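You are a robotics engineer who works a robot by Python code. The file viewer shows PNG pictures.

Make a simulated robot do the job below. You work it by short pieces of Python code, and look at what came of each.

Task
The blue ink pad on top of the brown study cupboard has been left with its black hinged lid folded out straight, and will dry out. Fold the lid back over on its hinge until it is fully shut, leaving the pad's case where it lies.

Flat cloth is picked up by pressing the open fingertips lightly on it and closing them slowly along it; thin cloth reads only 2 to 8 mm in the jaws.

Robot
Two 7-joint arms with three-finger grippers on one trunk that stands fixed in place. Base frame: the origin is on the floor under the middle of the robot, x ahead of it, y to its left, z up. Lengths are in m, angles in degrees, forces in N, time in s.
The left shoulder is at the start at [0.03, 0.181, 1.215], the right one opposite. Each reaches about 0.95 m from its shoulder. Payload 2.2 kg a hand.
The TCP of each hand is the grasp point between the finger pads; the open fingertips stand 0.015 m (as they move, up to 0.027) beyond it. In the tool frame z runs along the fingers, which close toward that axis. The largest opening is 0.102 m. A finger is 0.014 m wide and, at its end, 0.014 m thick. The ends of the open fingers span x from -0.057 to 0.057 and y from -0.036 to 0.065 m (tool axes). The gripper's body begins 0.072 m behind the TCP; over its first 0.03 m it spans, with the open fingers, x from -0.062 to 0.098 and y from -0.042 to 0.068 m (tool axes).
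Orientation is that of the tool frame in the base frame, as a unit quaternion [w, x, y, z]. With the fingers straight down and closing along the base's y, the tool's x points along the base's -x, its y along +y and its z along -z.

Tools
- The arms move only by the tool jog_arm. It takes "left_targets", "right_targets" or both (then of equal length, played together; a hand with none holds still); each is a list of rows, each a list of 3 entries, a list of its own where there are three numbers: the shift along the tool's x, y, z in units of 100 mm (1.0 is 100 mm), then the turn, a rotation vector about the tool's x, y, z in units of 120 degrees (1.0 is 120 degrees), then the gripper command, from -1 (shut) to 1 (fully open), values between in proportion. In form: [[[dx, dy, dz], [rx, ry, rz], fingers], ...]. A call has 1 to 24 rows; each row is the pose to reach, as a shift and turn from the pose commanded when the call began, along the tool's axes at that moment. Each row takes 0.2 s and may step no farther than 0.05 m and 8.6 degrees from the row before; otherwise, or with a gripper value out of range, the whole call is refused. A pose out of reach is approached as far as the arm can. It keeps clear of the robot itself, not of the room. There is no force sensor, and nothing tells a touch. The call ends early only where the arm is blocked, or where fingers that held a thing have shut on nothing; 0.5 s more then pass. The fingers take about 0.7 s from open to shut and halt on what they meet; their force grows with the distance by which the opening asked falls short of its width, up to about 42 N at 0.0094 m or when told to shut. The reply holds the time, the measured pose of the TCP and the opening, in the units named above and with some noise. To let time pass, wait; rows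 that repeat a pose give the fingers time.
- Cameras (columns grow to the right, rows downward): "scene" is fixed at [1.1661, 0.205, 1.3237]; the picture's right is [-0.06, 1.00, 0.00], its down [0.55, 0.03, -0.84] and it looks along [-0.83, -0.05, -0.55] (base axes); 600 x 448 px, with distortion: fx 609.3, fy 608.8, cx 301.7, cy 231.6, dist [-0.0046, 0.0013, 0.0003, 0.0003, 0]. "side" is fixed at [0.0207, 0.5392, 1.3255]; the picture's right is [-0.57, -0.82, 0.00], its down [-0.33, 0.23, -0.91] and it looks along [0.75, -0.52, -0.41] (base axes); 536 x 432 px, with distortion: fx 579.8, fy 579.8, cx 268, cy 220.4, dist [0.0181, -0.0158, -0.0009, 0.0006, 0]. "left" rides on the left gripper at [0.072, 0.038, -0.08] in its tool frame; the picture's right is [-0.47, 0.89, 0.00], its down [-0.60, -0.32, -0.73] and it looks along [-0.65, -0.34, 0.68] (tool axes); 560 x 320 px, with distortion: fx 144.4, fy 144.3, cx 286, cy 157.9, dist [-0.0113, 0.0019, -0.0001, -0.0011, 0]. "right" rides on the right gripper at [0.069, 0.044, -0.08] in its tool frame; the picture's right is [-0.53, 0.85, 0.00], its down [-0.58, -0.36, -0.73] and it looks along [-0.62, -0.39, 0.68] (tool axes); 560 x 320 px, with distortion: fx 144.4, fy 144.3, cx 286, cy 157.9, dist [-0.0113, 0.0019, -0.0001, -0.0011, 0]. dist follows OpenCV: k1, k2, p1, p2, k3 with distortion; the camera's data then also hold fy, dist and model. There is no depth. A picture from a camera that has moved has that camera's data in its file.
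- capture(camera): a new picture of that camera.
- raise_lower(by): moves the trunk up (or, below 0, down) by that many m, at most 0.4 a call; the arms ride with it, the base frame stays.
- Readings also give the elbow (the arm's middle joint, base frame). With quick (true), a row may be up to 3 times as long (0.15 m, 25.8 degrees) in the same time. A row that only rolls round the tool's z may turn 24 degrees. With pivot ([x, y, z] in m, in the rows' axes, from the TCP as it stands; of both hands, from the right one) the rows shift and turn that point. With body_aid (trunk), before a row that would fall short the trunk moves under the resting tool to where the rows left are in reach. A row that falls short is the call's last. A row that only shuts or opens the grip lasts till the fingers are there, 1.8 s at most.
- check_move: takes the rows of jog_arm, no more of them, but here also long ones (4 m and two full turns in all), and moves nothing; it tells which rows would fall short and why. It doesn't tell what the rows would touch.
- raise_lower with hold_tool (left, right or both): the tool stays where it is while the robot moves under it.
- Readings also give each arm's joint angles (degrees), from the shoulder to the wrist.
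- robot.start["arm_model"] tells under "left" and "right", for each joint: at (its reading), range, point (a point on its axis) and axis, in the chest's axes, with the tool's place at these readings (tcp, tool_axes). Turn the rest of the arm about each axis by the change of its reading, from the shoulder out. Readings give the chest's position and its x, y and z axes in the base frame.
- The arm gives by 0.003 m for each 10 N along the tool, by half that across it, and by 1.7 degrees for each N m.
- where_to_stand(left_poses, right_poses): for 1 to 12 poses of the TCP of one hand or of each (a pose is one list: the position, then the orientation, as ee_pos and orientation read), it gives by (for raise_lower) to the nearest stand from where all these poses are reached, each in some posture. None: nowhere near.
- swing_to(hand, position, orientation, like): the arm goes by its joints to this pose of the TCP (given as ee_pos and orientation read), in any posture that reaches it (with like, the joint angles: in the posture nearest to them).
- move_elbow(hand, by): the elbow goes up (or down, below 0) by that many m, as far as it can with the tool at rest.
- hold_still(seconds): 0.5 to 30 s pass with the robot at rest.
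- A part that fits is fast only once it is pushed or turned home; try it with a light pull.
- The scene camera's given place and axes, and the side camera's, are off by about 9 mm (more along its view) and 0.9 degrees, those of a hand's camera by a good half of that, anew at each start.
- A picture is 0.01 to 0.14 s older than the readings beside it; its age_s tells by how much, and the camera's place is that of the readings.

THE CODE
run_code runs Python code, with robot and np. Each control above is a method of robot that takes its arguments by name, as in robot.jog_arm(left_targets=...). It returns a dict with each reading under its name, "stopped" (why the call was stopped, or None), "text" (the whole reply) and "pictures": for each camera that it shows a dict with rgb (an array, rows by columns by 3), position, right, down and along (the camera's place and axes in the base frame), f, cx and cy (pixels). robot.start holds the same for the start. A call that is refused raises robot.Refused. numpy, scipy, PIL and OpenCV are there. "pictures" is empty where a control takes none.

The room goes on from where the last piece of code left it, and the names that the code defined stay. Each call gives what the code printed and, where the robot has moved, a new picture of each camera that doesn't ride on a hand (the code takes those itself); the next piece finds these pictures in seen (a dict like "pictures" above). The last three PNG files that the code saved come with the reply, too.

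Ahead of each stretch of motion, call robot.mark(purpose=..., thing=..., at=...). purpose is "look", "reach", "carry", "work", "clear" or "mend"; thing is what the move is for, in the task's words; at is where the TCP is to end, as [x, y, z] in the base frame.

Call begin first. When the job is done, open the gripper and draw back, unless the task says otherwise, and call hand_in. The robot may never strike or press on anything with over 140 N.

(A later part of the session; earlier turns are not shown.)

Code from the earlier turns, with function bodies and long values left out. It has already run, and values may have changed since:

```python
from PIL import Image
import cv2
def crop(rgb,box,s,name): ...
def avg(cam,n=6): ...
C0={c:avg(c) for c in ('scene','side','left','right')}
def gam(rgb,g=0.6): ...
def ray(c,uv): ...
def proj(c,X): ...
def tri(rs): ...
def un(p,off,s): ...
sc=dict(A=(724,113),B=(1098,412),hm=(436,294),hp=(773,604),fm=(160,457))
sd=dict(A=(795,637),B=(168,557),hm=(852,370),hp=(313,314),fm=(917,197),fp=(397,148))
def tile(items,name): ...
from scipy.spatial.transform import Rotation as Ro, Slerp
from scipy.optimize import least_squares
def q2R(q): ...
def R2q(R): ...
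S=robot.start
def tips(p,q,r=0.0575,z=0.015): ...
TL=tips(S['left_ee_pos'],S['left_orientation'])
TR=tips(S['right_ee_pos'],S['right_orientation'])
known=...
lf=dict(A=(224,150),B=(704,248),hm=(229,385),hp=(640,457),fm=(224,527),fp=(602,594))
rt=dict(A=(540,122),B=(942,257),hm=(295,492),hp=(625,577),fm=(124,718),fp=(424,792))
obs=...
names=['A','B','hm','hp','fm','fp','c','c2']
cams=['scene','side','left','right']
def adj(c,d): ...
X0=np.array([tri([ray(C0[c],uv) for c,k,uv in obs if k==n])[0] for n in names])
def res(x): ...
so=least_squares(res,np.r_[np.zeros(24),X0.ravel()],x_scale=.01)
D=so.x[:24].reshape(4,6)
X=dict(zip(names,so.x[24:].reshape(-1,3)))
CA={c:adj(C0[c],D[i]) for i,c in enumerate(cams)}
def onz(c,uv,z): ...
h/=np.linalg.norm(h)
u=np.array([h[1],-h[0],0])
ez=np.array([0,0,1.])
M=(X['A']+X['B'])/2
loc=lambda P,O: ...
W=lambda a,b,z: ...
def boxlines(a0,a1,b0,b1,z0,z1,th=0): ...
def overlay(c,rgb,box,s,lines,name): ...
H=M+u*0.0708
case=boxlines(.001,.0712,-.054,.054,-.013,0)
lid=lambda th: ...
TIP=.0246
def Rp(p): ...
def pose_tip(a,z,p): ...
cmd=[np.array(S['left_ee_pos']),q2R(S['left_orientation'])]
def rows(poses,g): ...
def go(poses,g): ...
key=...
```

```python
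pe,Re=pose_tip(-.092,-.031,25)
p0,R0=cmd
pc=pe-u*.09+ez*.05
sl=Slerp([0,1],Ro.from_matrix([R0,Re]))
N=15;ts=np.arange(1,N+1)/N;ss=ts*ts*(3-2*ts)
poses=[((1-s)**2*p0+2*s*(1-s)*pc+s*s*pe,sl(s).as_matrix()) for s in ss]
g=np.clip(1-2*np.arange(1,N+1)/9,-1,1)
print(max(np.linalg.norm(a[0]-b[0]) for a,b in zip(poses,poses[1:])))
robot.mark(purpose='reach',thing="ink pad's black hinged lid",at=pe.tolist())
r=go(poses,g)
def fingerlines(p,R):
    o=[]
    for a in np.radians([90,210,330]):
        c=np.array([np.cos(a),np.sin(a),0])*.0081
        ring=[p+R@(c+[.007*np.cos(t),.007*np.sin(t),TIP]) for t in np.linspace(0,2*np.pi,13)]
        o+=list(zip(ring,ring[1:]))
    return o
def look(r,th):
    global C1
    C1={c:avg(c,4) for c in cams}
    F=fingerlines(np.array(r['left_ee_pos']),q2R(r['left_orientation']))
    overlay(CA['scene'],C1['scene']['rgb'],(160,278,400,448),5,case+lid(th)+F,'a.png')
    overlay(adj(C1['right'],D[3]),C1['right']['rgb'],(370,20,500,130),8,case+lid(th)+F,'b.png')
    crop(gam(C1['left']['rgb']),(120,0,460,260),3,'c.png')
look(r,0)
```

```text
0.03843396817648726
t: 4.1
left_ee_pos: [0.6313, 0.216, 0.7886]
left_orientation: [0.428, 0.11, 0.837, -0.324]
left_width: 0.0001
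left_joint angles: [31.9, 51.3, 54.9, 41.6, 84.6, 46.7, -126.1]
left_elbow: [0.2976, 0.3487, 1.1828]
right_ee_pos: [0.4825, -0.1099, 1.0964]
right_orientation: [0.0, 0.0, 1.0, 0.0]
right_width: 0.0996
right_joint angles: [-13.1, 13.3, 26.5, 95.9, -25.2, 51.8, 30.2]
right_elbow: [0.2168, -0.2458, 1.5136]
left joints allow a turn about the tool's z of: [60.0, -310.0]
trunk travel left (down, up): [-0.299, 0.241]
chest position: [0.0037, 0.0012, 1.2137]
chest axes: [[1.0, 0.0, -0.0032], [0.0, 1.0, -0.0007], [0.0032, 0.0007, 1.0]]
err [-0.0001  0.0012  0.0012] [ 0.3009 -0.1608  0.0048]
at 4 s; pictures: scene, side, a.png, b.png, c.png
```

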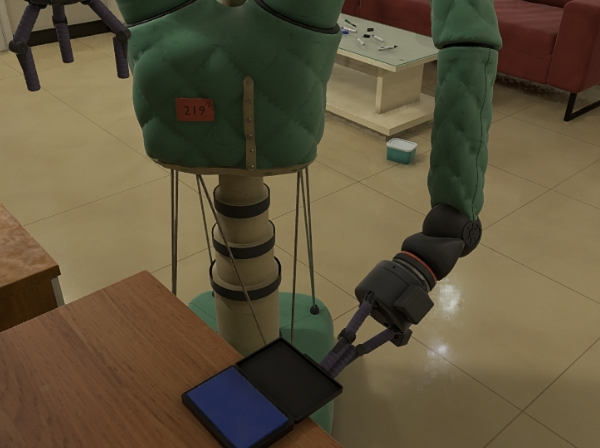

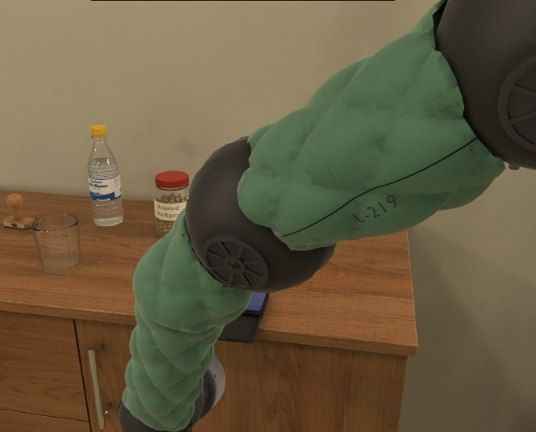

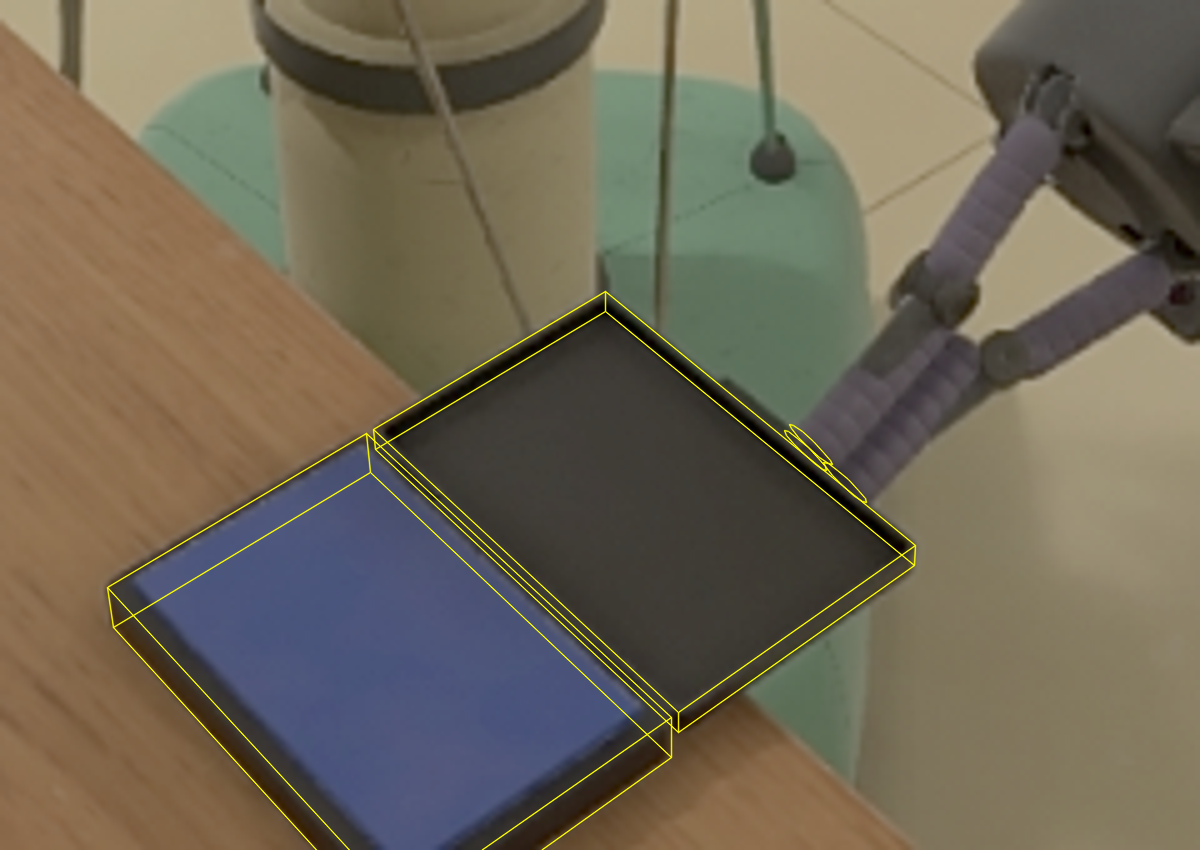

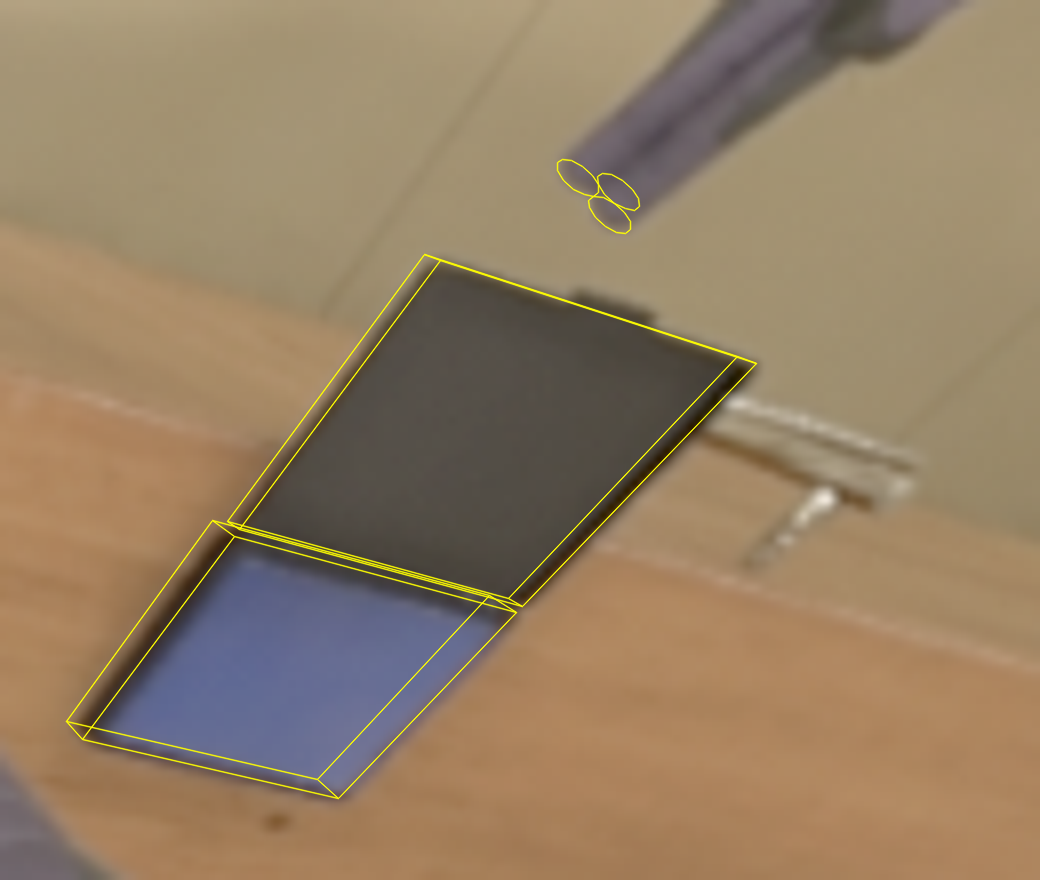

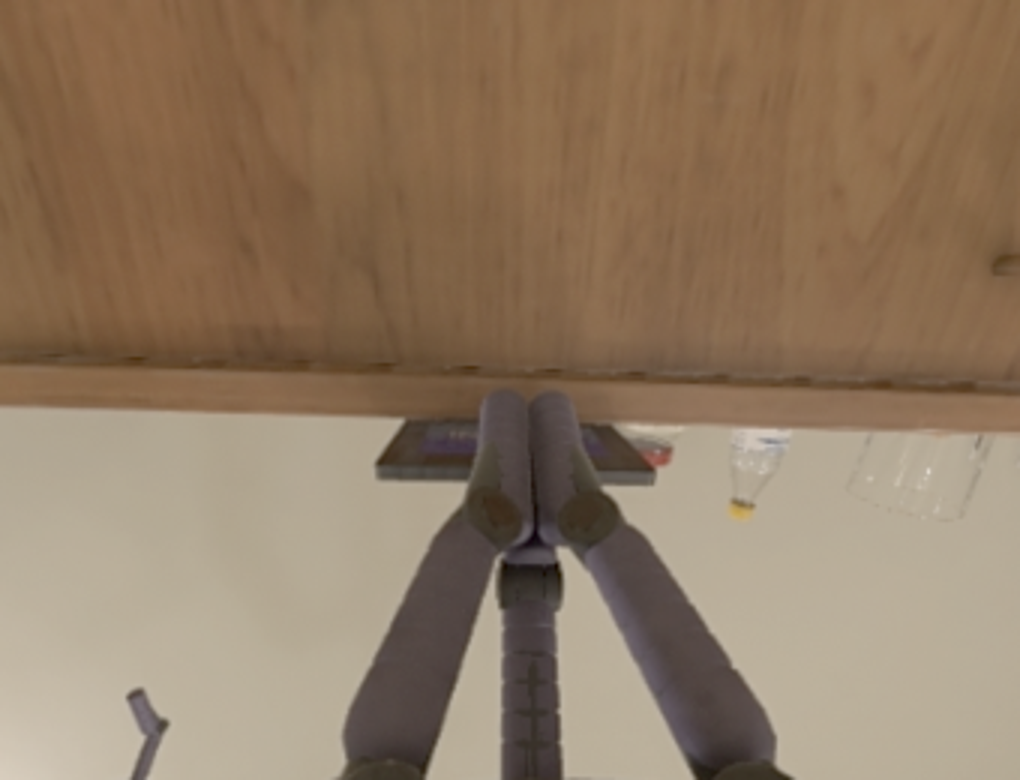

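```python
def pitch(th): return np.interp(th,[0,20,180],[25,25,62])
def arc(th,r=.055,extra=0.):
    p=pitch(th);t,q=np.radians(th),np.radians(p)
    d=np.array([-np.cos(t),np.sin(t)]);n=np.array([-np.sin(t),-np.cos(t)]);up=np.array([np.sin(q),np.cos(q)])
    off=.0065+extra+(( .071-r)*np.tan(q-t) if q>t else 0)+max(0,.026*(up@n))
    c=r*d+off*n-.015*up
    return c[0],c[1],p
pts=[(-.086,-.033,25),(-.076,-.036,25),(-.066,-.036,25)]+[arc(t) for t in (0,6,13,21,29,37,45,53,61,67,70)]
print(np.array(pts))
poses=[pose_tip(*p) for p in pts]
robot.mark(purpose='work',thing="ink pad's black hinged lid",at=poses[-1][0].tolist())
r=go(poses,-1)
look(r,70)
```

```text
[[-0.086  -0.033  25.    ]
 [-0.076  -0.036  25.    ]
 [-0.066  -0.036  25.    ]
 [-0.0613 -0.0276 25.    ]
 [-0.0623 -0.0198 25.    ]
 [-0.0622 -0.0109 25.    ]
 [-0.0605 -0.001  25.2312]
 [-0.0581  0.0076 27.0813]
 [-0.0551  0.0148 28.9312]
 [-0.0512  0.0214 30.7812]
 [-0.0464  0.0274 32.6313]
 [-0.0408  0.0326 34.4813]
 [-0.0363  0.0359 35.8687]
 [-0.0339  0.0374 36.5625]]
t: 7.3
left_ee_pos: [0.6755, 0.1736, 0.8612]
left_orientation: [0.358, 0.114, 0.886, -0.272]
left_width: 0.0001
left_joint angles: [20.0, 41.0, 51.6, 51.0, 78.7, 30.8, -110.4]
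left_elbow: [0.3219, 0.3112, 1.2699]
right_ee_pos: [0.4826, -0.1102, 1.0962]
right_orientation: [0.0, 0.0, 1.0, 0.0]
right_width: 0.0996
right_joint angles: [-13.1, 13.3, 26.5, 95.9, -25.2, 51.8, 30.2]
right_elbow: [0.2168, -0.2458, 1.5136]
left joints allow a turn about the tool's z of: [90.0, -300.0]
trunk travel left (down, up): [-0.299, 0.241]
chest position: [0.0037, 0.0001, 1.2145]
chest axes: [[1.0, 0.0, -0.0034], [0.0, 1.0, -0.0005], [0.0034, 0.0005, 1.0]]
err [0.001  0.0015 0.0011] [ 0.0631 -0.0563  0.1495]
at 7 s; pictures: scene, side, a.png, b.png, c.png
```

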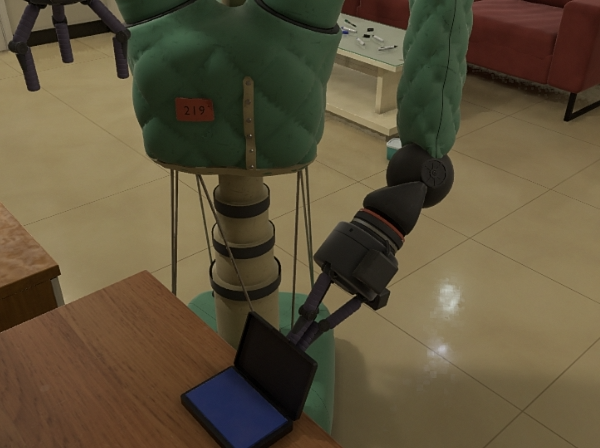

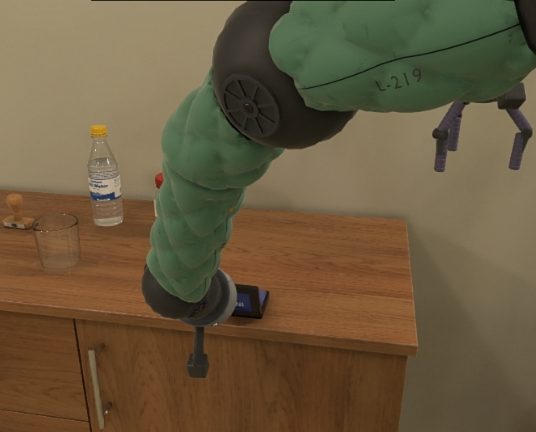

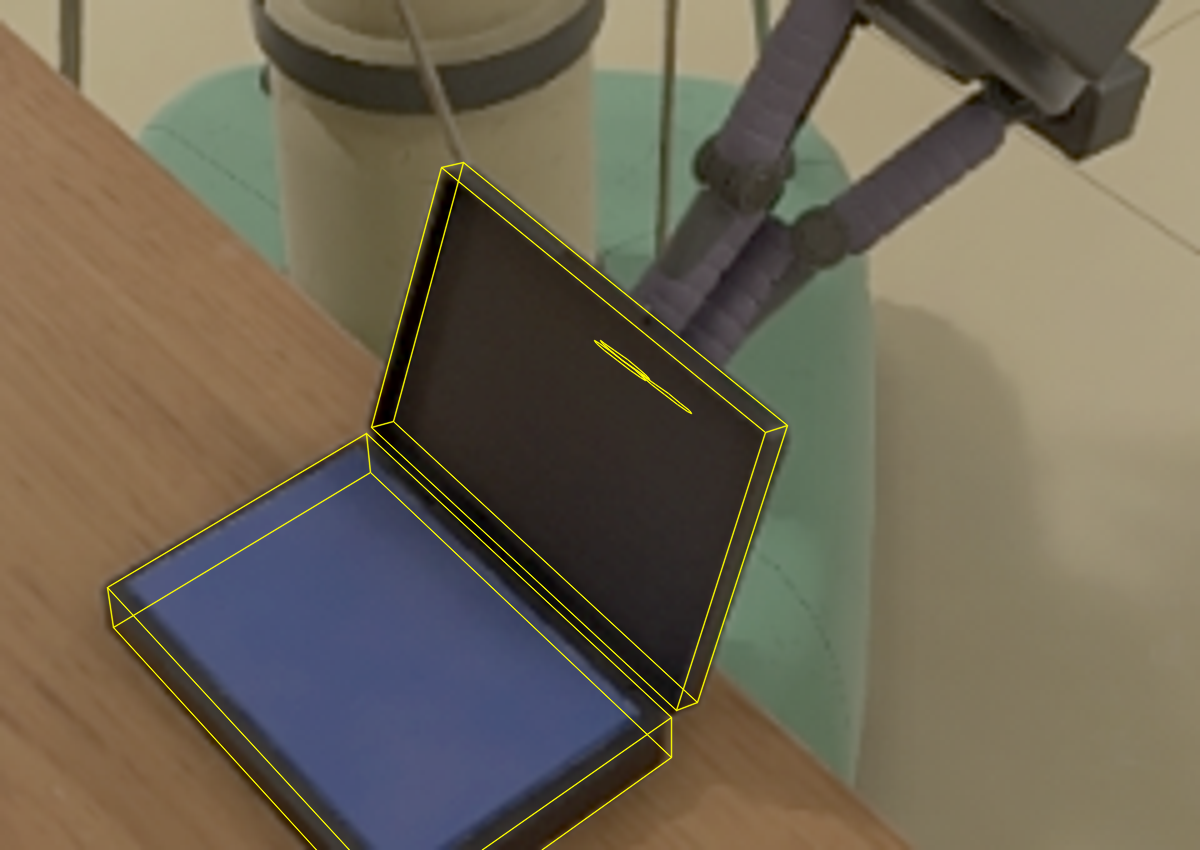

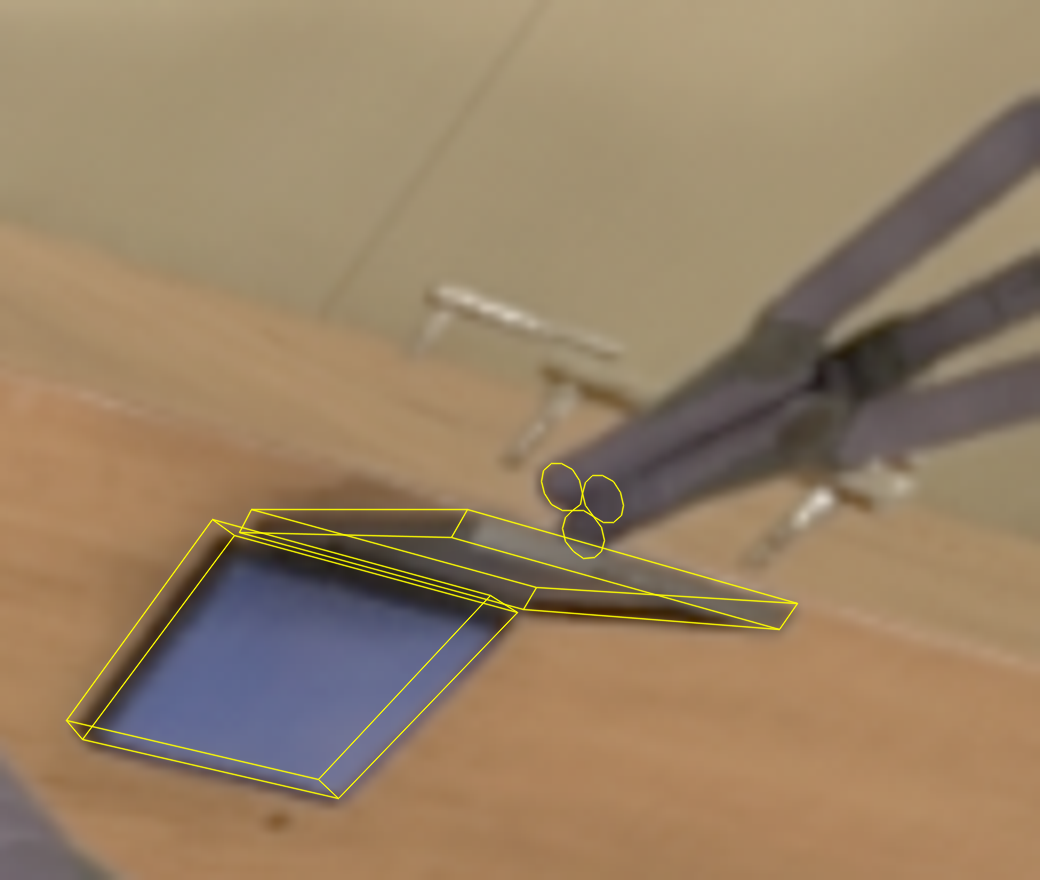

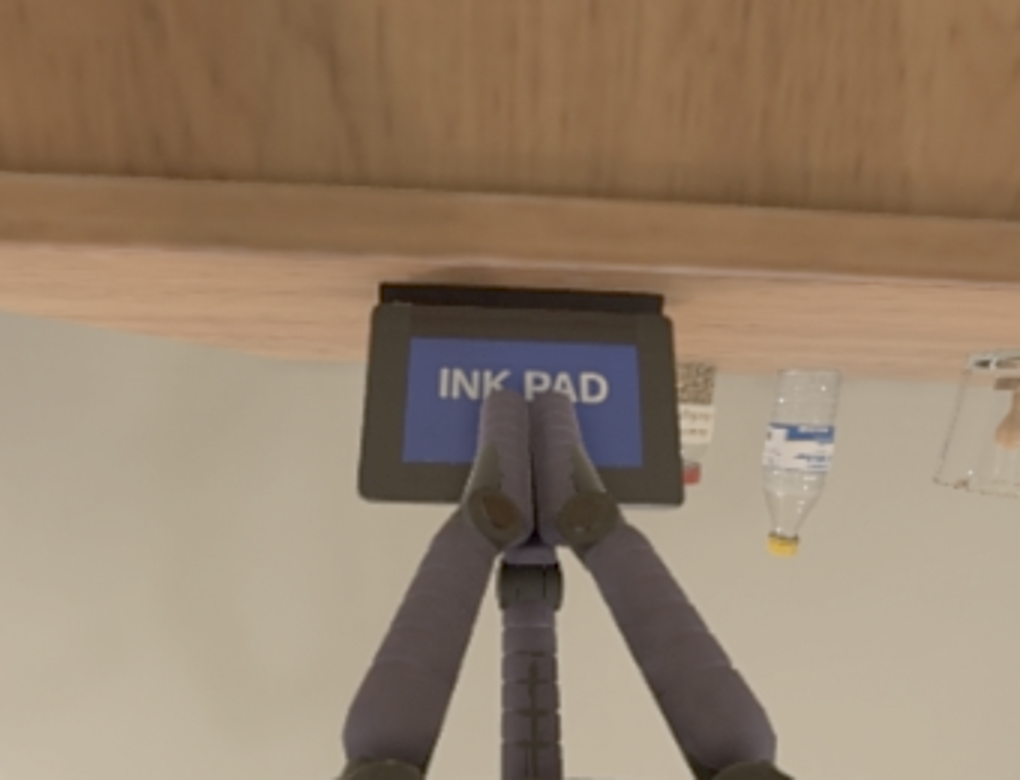

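```python
rr=lambda t:np.interp(t,[70,110,170,180],[.055,.057,.071,.072])
pts=[arc(t,rr(t)) for t in (74,81,89,97,105,113,121,129,137,145,153,160,165,168)]
print(np.array(pts))
poses=[pose_tip(*p) for p in pts]
robot.mark(purpose='work',thing="ink pad's black hinged lid",at=poses[-1][0].tolist())
r=go(poses,-1)
look(r,168)
```

```text
[[-0.0306  0.0394 37.4875]
 [-0.0246  0.0422 39.1063]
 [-0.0173  0.0445 40.9562]
 [-0.0098  0.0457 42.8063]
 [-0.0021  0.0458 44.6562]
 [ 0.0057  0.0453 46.5063]
 [ 0.0139  0.0444 48.3563]
 [ 0.0221  0.0422 50.2062]
 [ 0.03    0.0387 52.0563]
 [ 0.0372  0.0343 53.9062]
 [ 0.0429  0.0307 55.7563]
 [ 0.0477  0.0268 57.375 ]
 [ 0.0511  0.0236 58.5312]
 [ 0.053   0.0215 59.225 ]]
t: 10.5
left_ee_pos: [0.7416, 0.105, 0.8523]
left_orientation: [0.213, 0.125, 0.956, -0.157]
left_width: 0.0001
left_joint angles: [5.5, 66.3, 12.0, 58.5, 11.5, 22.0, -34.3]
left_elbow: [0.3897, 0.2395, 1.2733]
right_ee_pos: [0.4832, -0.1103, 1.0955]
right_orientation: [0.0, 0.0, 1.0, 0.0]
right_width: 0.0996
right_joint angles: [-13.2, 13.2, 26.5, 96.0, -25.2, 51.8, 30.2]
right_elbow: [0.2146, -0.2453, 1.5138]
left joints allow a turn about the tool's z of: [140.0, -200.0]
trunk travel left (down, up): [-0.299, 0.241]
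chest position: [0.0041, -0.0004, 1.2145]
chest axes: [[1.0, 0.0, -0.0037], [0.0, 1.0, 0.0], [0.0037, 0.0, 1.0]]
err [ 0.0004 -0.0009  0.0016] [ 0.4427 -0.319   0.0203]
at 11 s; pictures: scene, side, a.png, b.png, c.png
```

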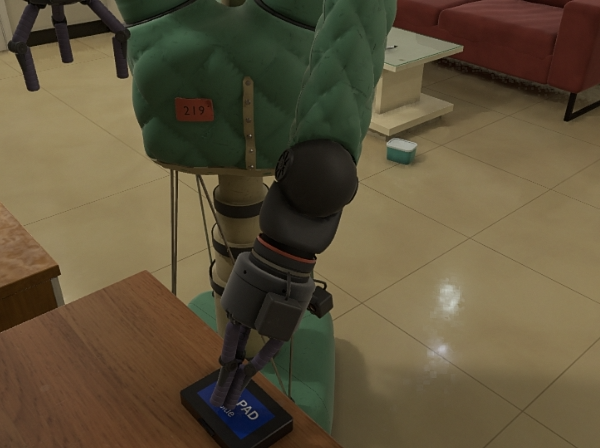

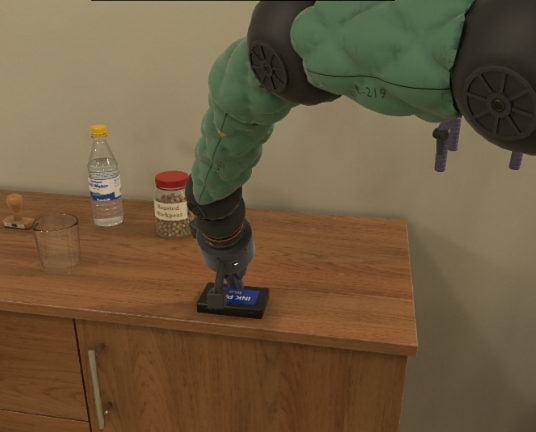

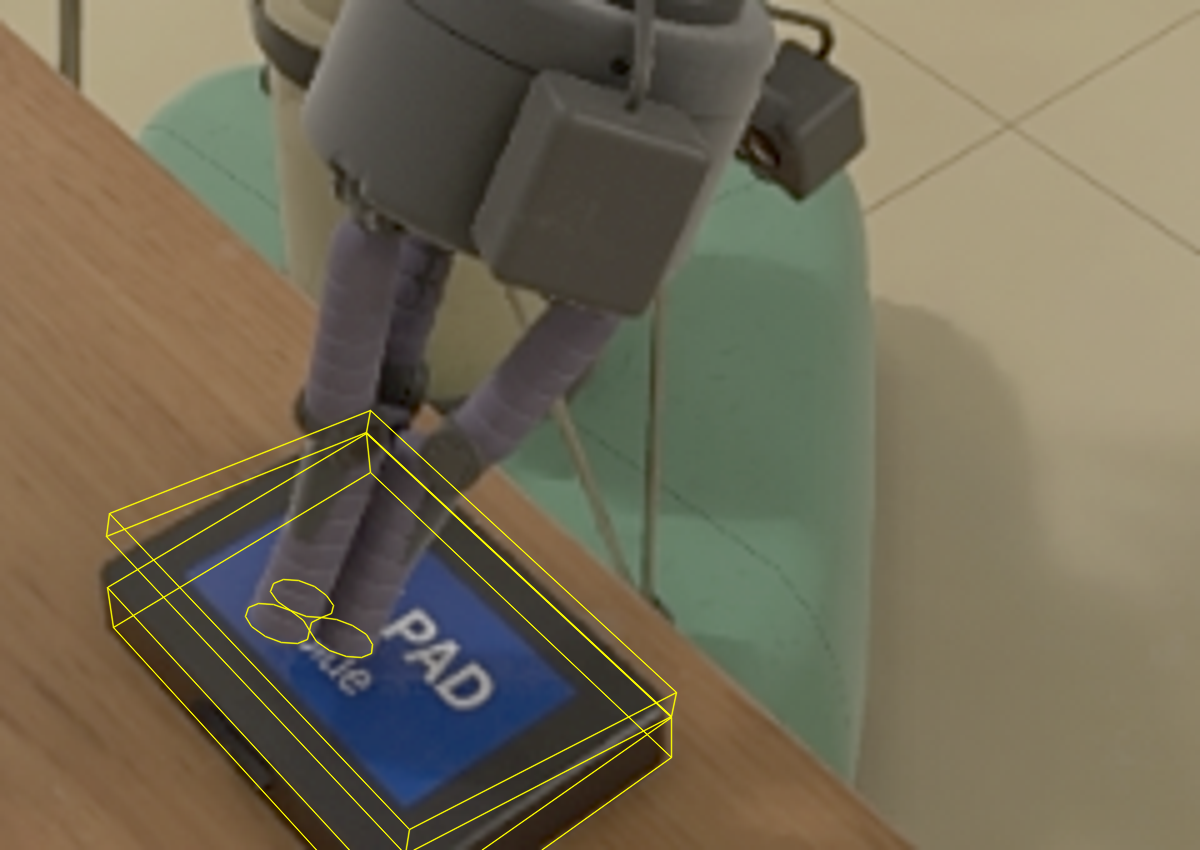

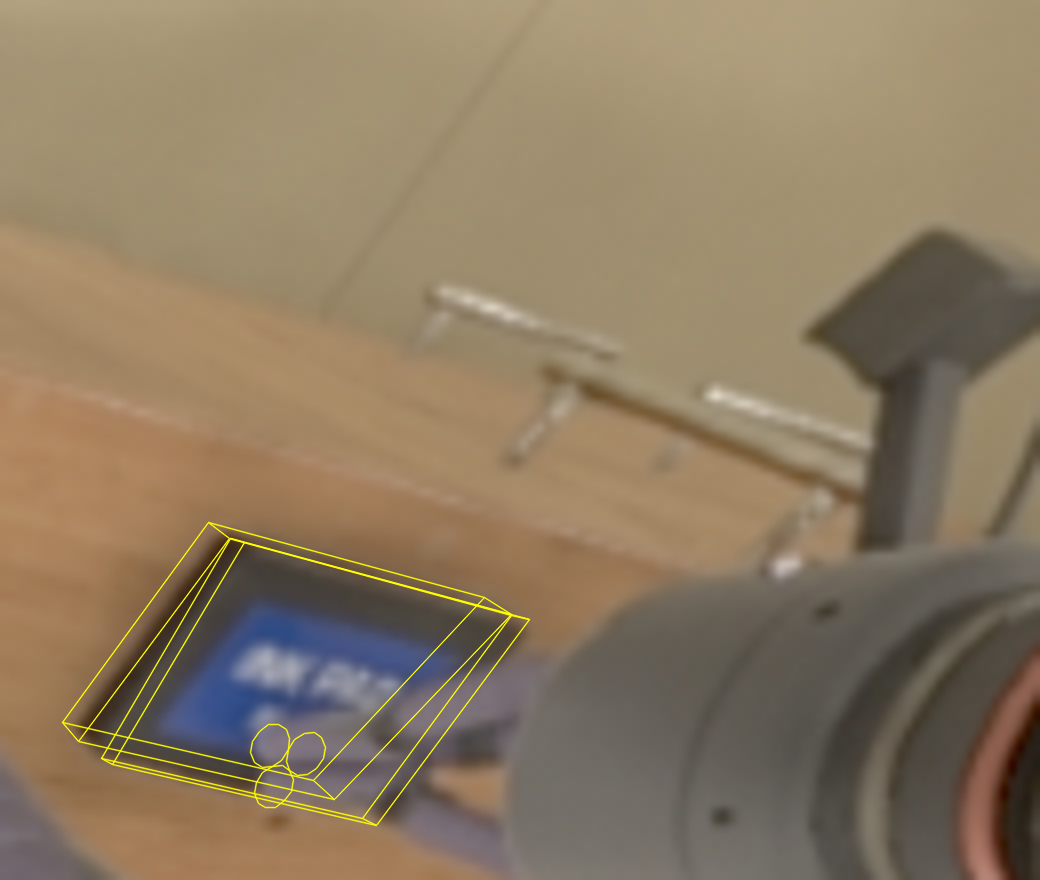

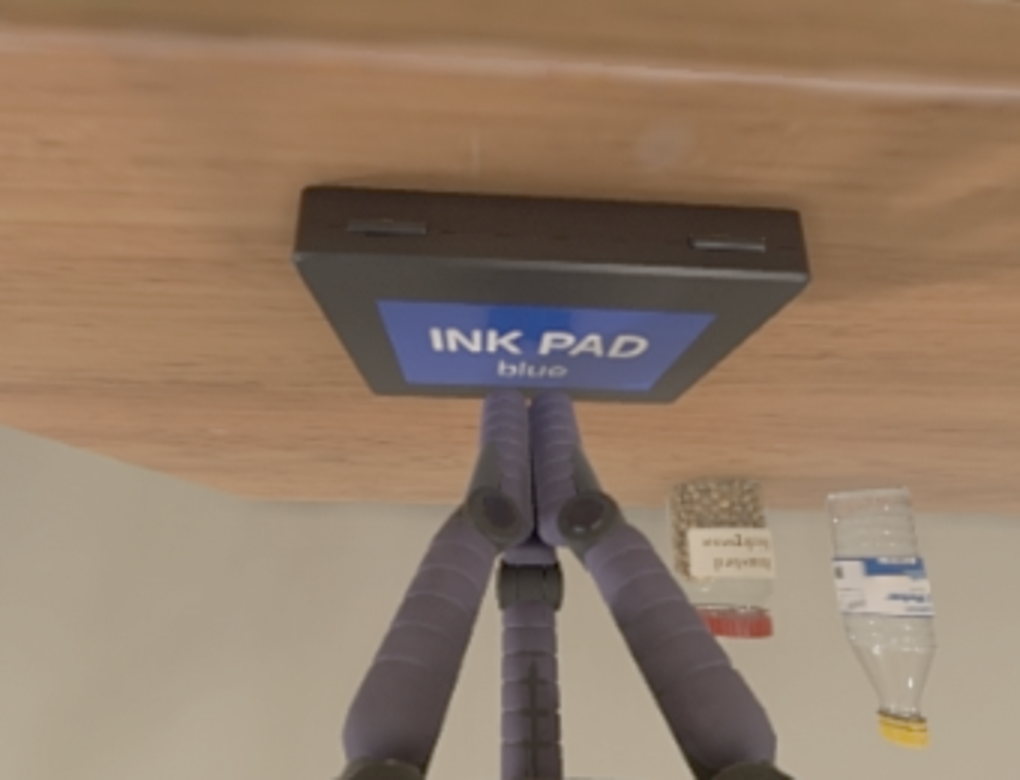

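```python
s=avg('scene',12)
overlay(CA['scene'],s['rgb'],(170,348,310,448),8,case+lid(180),'a.png')
crop(np.clip(gam(s['rgb'],.55).astype(float)*1.9,0,255).astype(np.uint8),(170,348,310,448),8,'b.png')
crop(np.clip(gam(C0['scene']['rgb'],.55).astype(float)*1.9,0,255).astype(np.uint8),(170,348,310,448),8,'c.png')
print(arc(180,.072))
```

```text
(np.float64(0.05875578610711609), np.float64(0.011664187190644808), np.float64(62.0))
at 11 s; pictures: a.png, b.png, c.png
```

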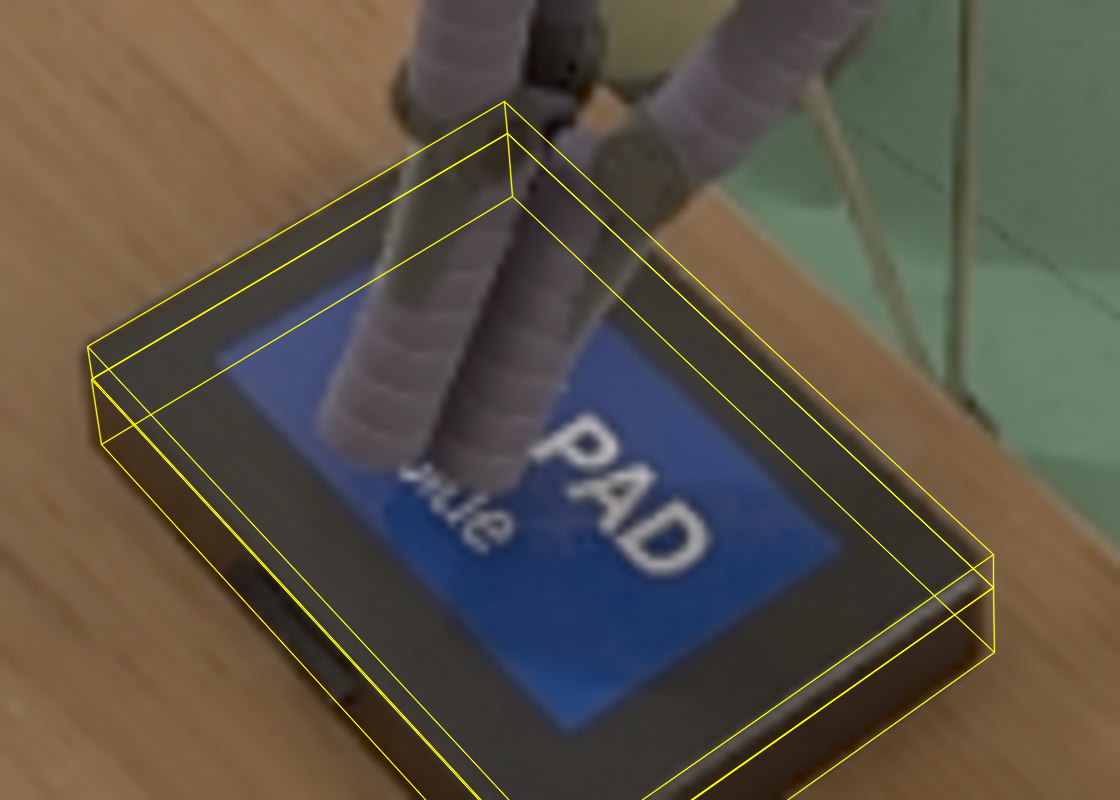

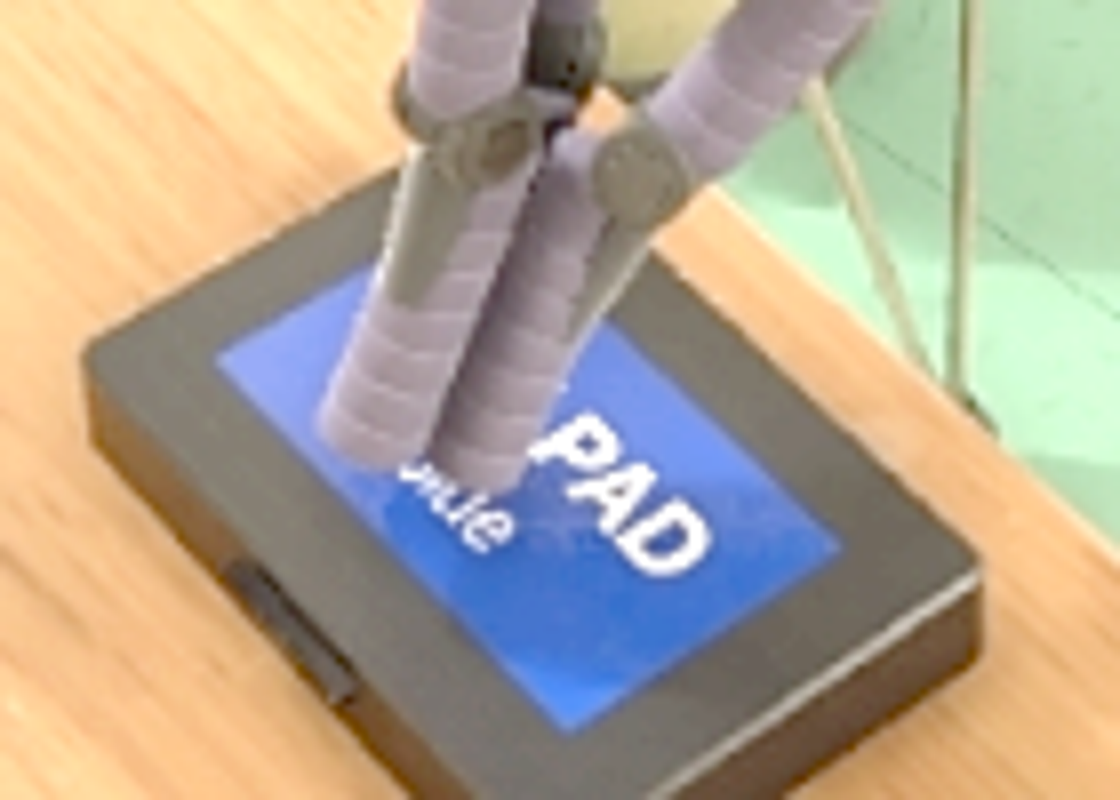

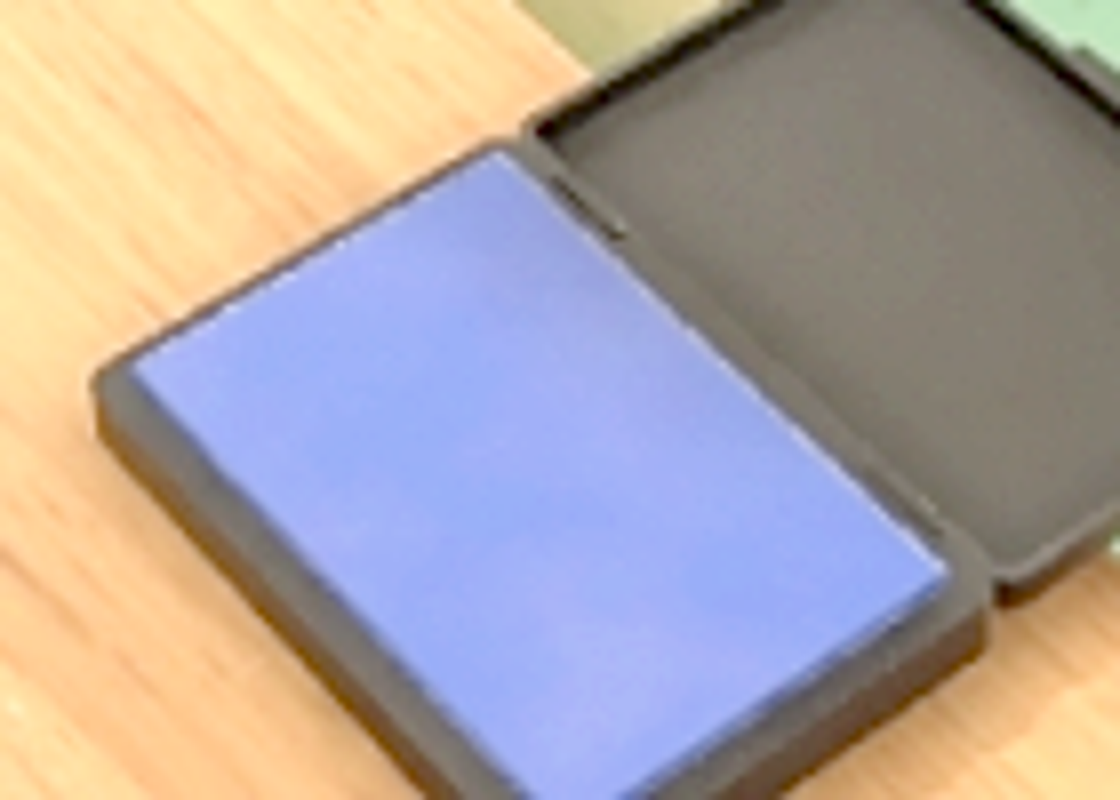

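```python
pts=[(.056,.017,60.5),(.0585,.0125,61.6),(.0595,.010,62),(.0595,.0083,62)]
poses=[pose_tip(*p) for p in pts]
robot.mark(purpose='work',thing="ink pad's black hinged lid",at=poses[-1][0].tolist())
r=go(poses,-1)
look(r,180)
crop(np.clip(gam(avg('scene',12)['rgb'],.55).astype(float)*1.9,0,255).astype(np.uint8),(170,348,310,448),8,'b.png')
```

```text
t: 11.7
left_ee_pos: [0.7475, 0.101, 0.8466]
left_orientation: [0.194, 0.125, 0.962, -0.145]
left_width: 0.0001
left_joint angles: [4.6, 70.1, 9.8, 54.7, 4.3, 25.8, -26.5]
left_elbow: [0.397, 0.2287, 1.2608]
right_ee_pos: [0.4828, -0.1103, 1.0956]
right_orientation: [0.0, 0.0, 1.0, 0.0]
right_width: 0.0996
right_joint angles: [-13.1, 13.3, 26.5, 95.9, -25.2, 51.8, 30.2]
right_elbow: [0.2165, -0.2437, 1.5131]
left joints allow a turn about the tool's z of: [140.0, -200.0]
trunk travel left (down, up): [-0.299, 0.241]
chest position: [0.003, -0.0003, 1.2146]
chest axes: [[1.0, 0.0001, -0.0028], [-0.0001, 1.0, 0.0], [0.0028, 0.0, 1.0]]
err [0.0009 0.0004 0.0086] [ 0.1848 -0.2329  0.0375]
at 12 s; pictures: scene, side, a.png, c.png, b.png
```

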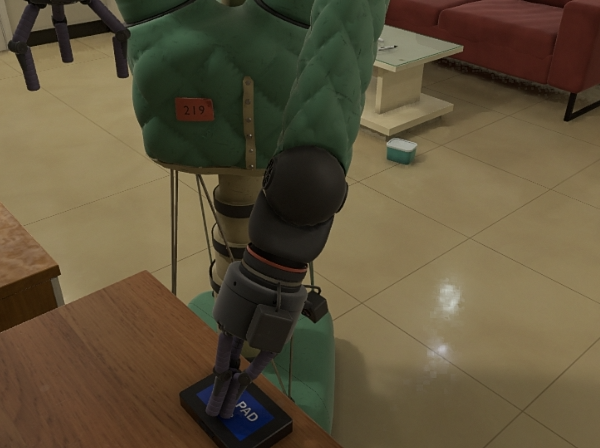

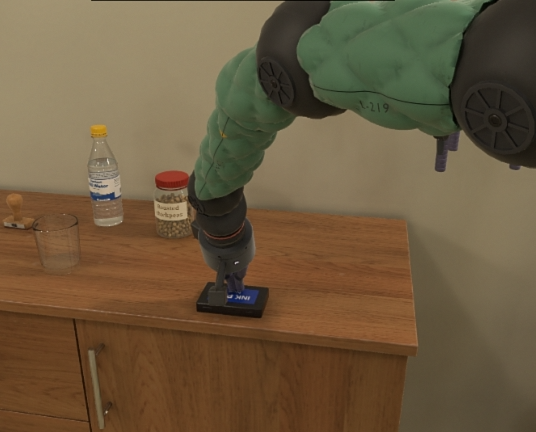

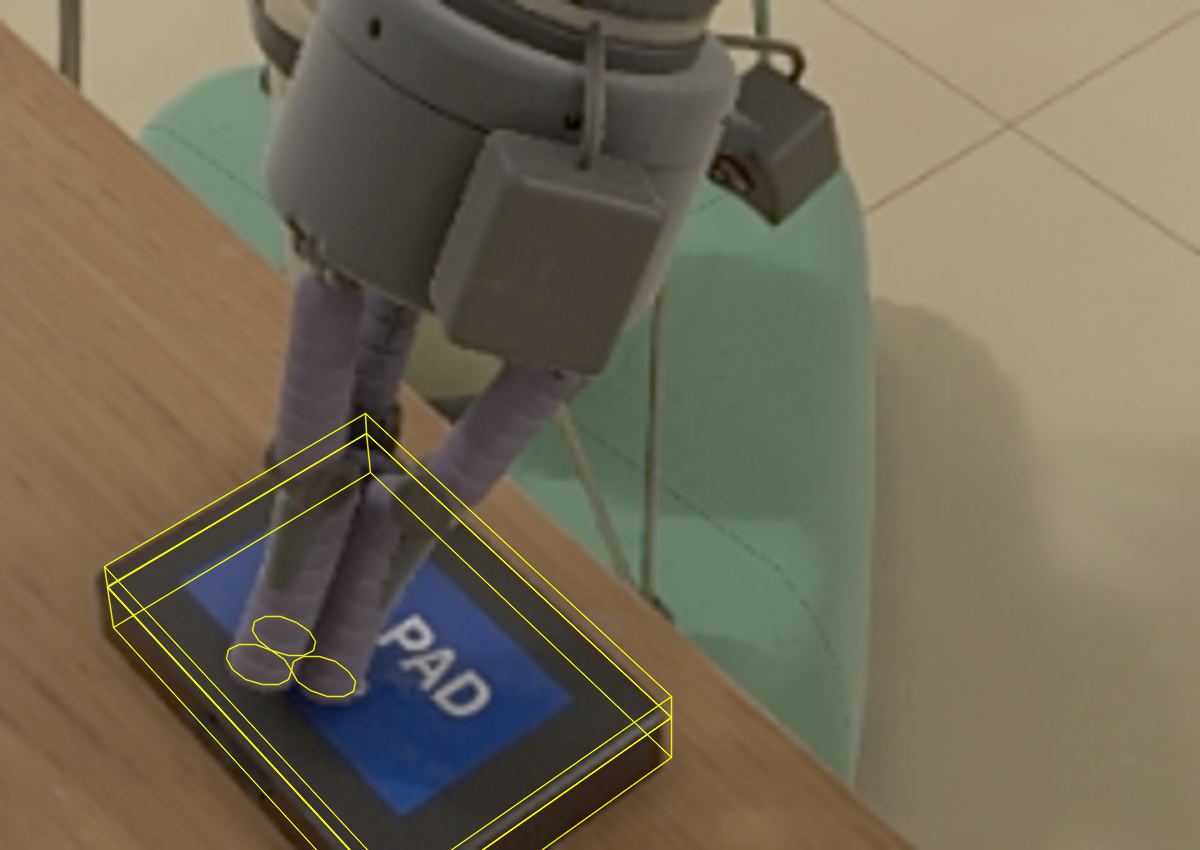

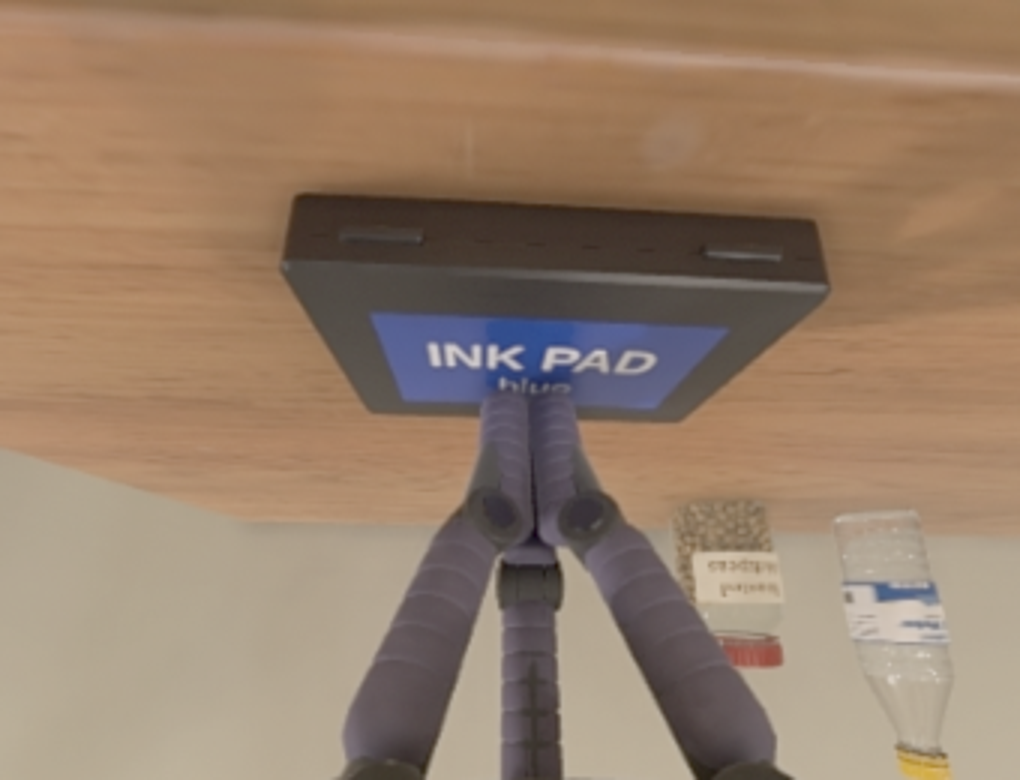

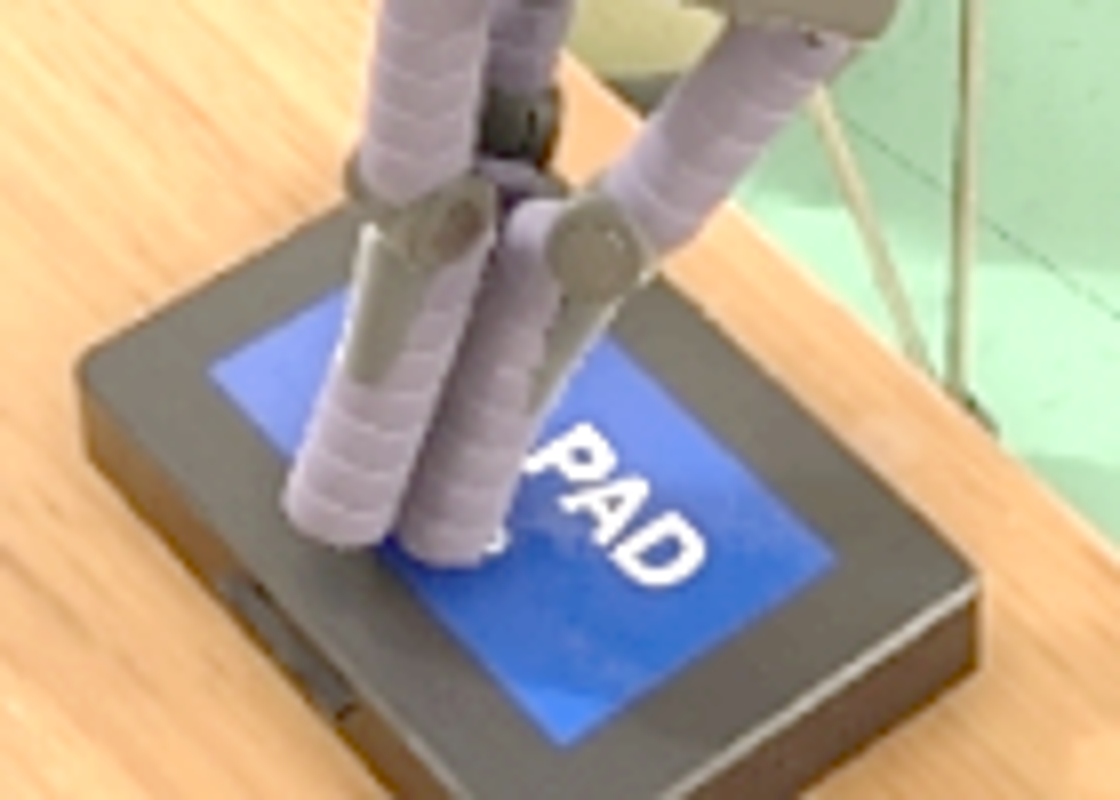

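```python
p0,R0=cmd
pc=p0+ez*.08;pe=p0+ez*.16-u*.15+h*.04
N=10;ts=np.arange(1,N+1)/N;ss=ts*ts*(3-2*ts)
poses=[((1-s)**2*p0+2*s*(1-s)*pc+s*s*pe,R0) for s in ss]
g=[-1,-1,-1,-.7,-.3,.1,.5,1,1,1]
robot.mark(purpose='clear',thing="blue ink pad",at=pe.tolist())
r=go(poses,g)
s=avg('scene',12)
overlay(CA['scene'],s['rgb'],(170,348,310,448),8,case+lid(180),'a.png')
crop(np.clip(gam(s['rgb'],.55).astype(float)*1.9,0,255).astype(np.uint8),(170,348,310,448),8,'b.png')
c=avg('right');overlay(adj(c,D[3]),c['rgb'],(370,50,470,130),10,case,'c.png')
```

```text
t: 14.2
left_ee_pos: [0.669, 0.2319, 0.9993]
left_orientation: [0.192, 0.123, 0.963, -0.145]
left_width: 0.0997
left_joint angles: [12.2, 38.3, 13.7, 79.2, 8.6, 29.9, -37.0]
left_elbow: [0.3115, 0.3175, 1.4123]
right_ee_pos: [0.4827, -0.11, 1.0949]
right_orientation: [0.0, 0.0, 1.0, 0.0]
right_width: 0.0996
right_joint angles: [-13.1, 13.3, 26.5, 95.9, -25.2, 51.8, 30.2]
right_elbow: [0.2165, -0.2437, 1.5131]
left joints allow a turn about the tool's z of: [130.0, -210.0]
trunk travel left (down, up): [-0.299, 0.241]
chest position: [0.0035, 0.0003, 1.2134]
chest axes: [[1.0, -0.0001, -0.0034], [0.0001, 1.0, -0.0006], [0.0034, 0.0006, 1.0]]
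err [ 0.0007 -0.0027  0.0013] [0.1861 0.0433 0.2386]
at 14 s; pictures: scene, side, a.png, b.png, c.png
```

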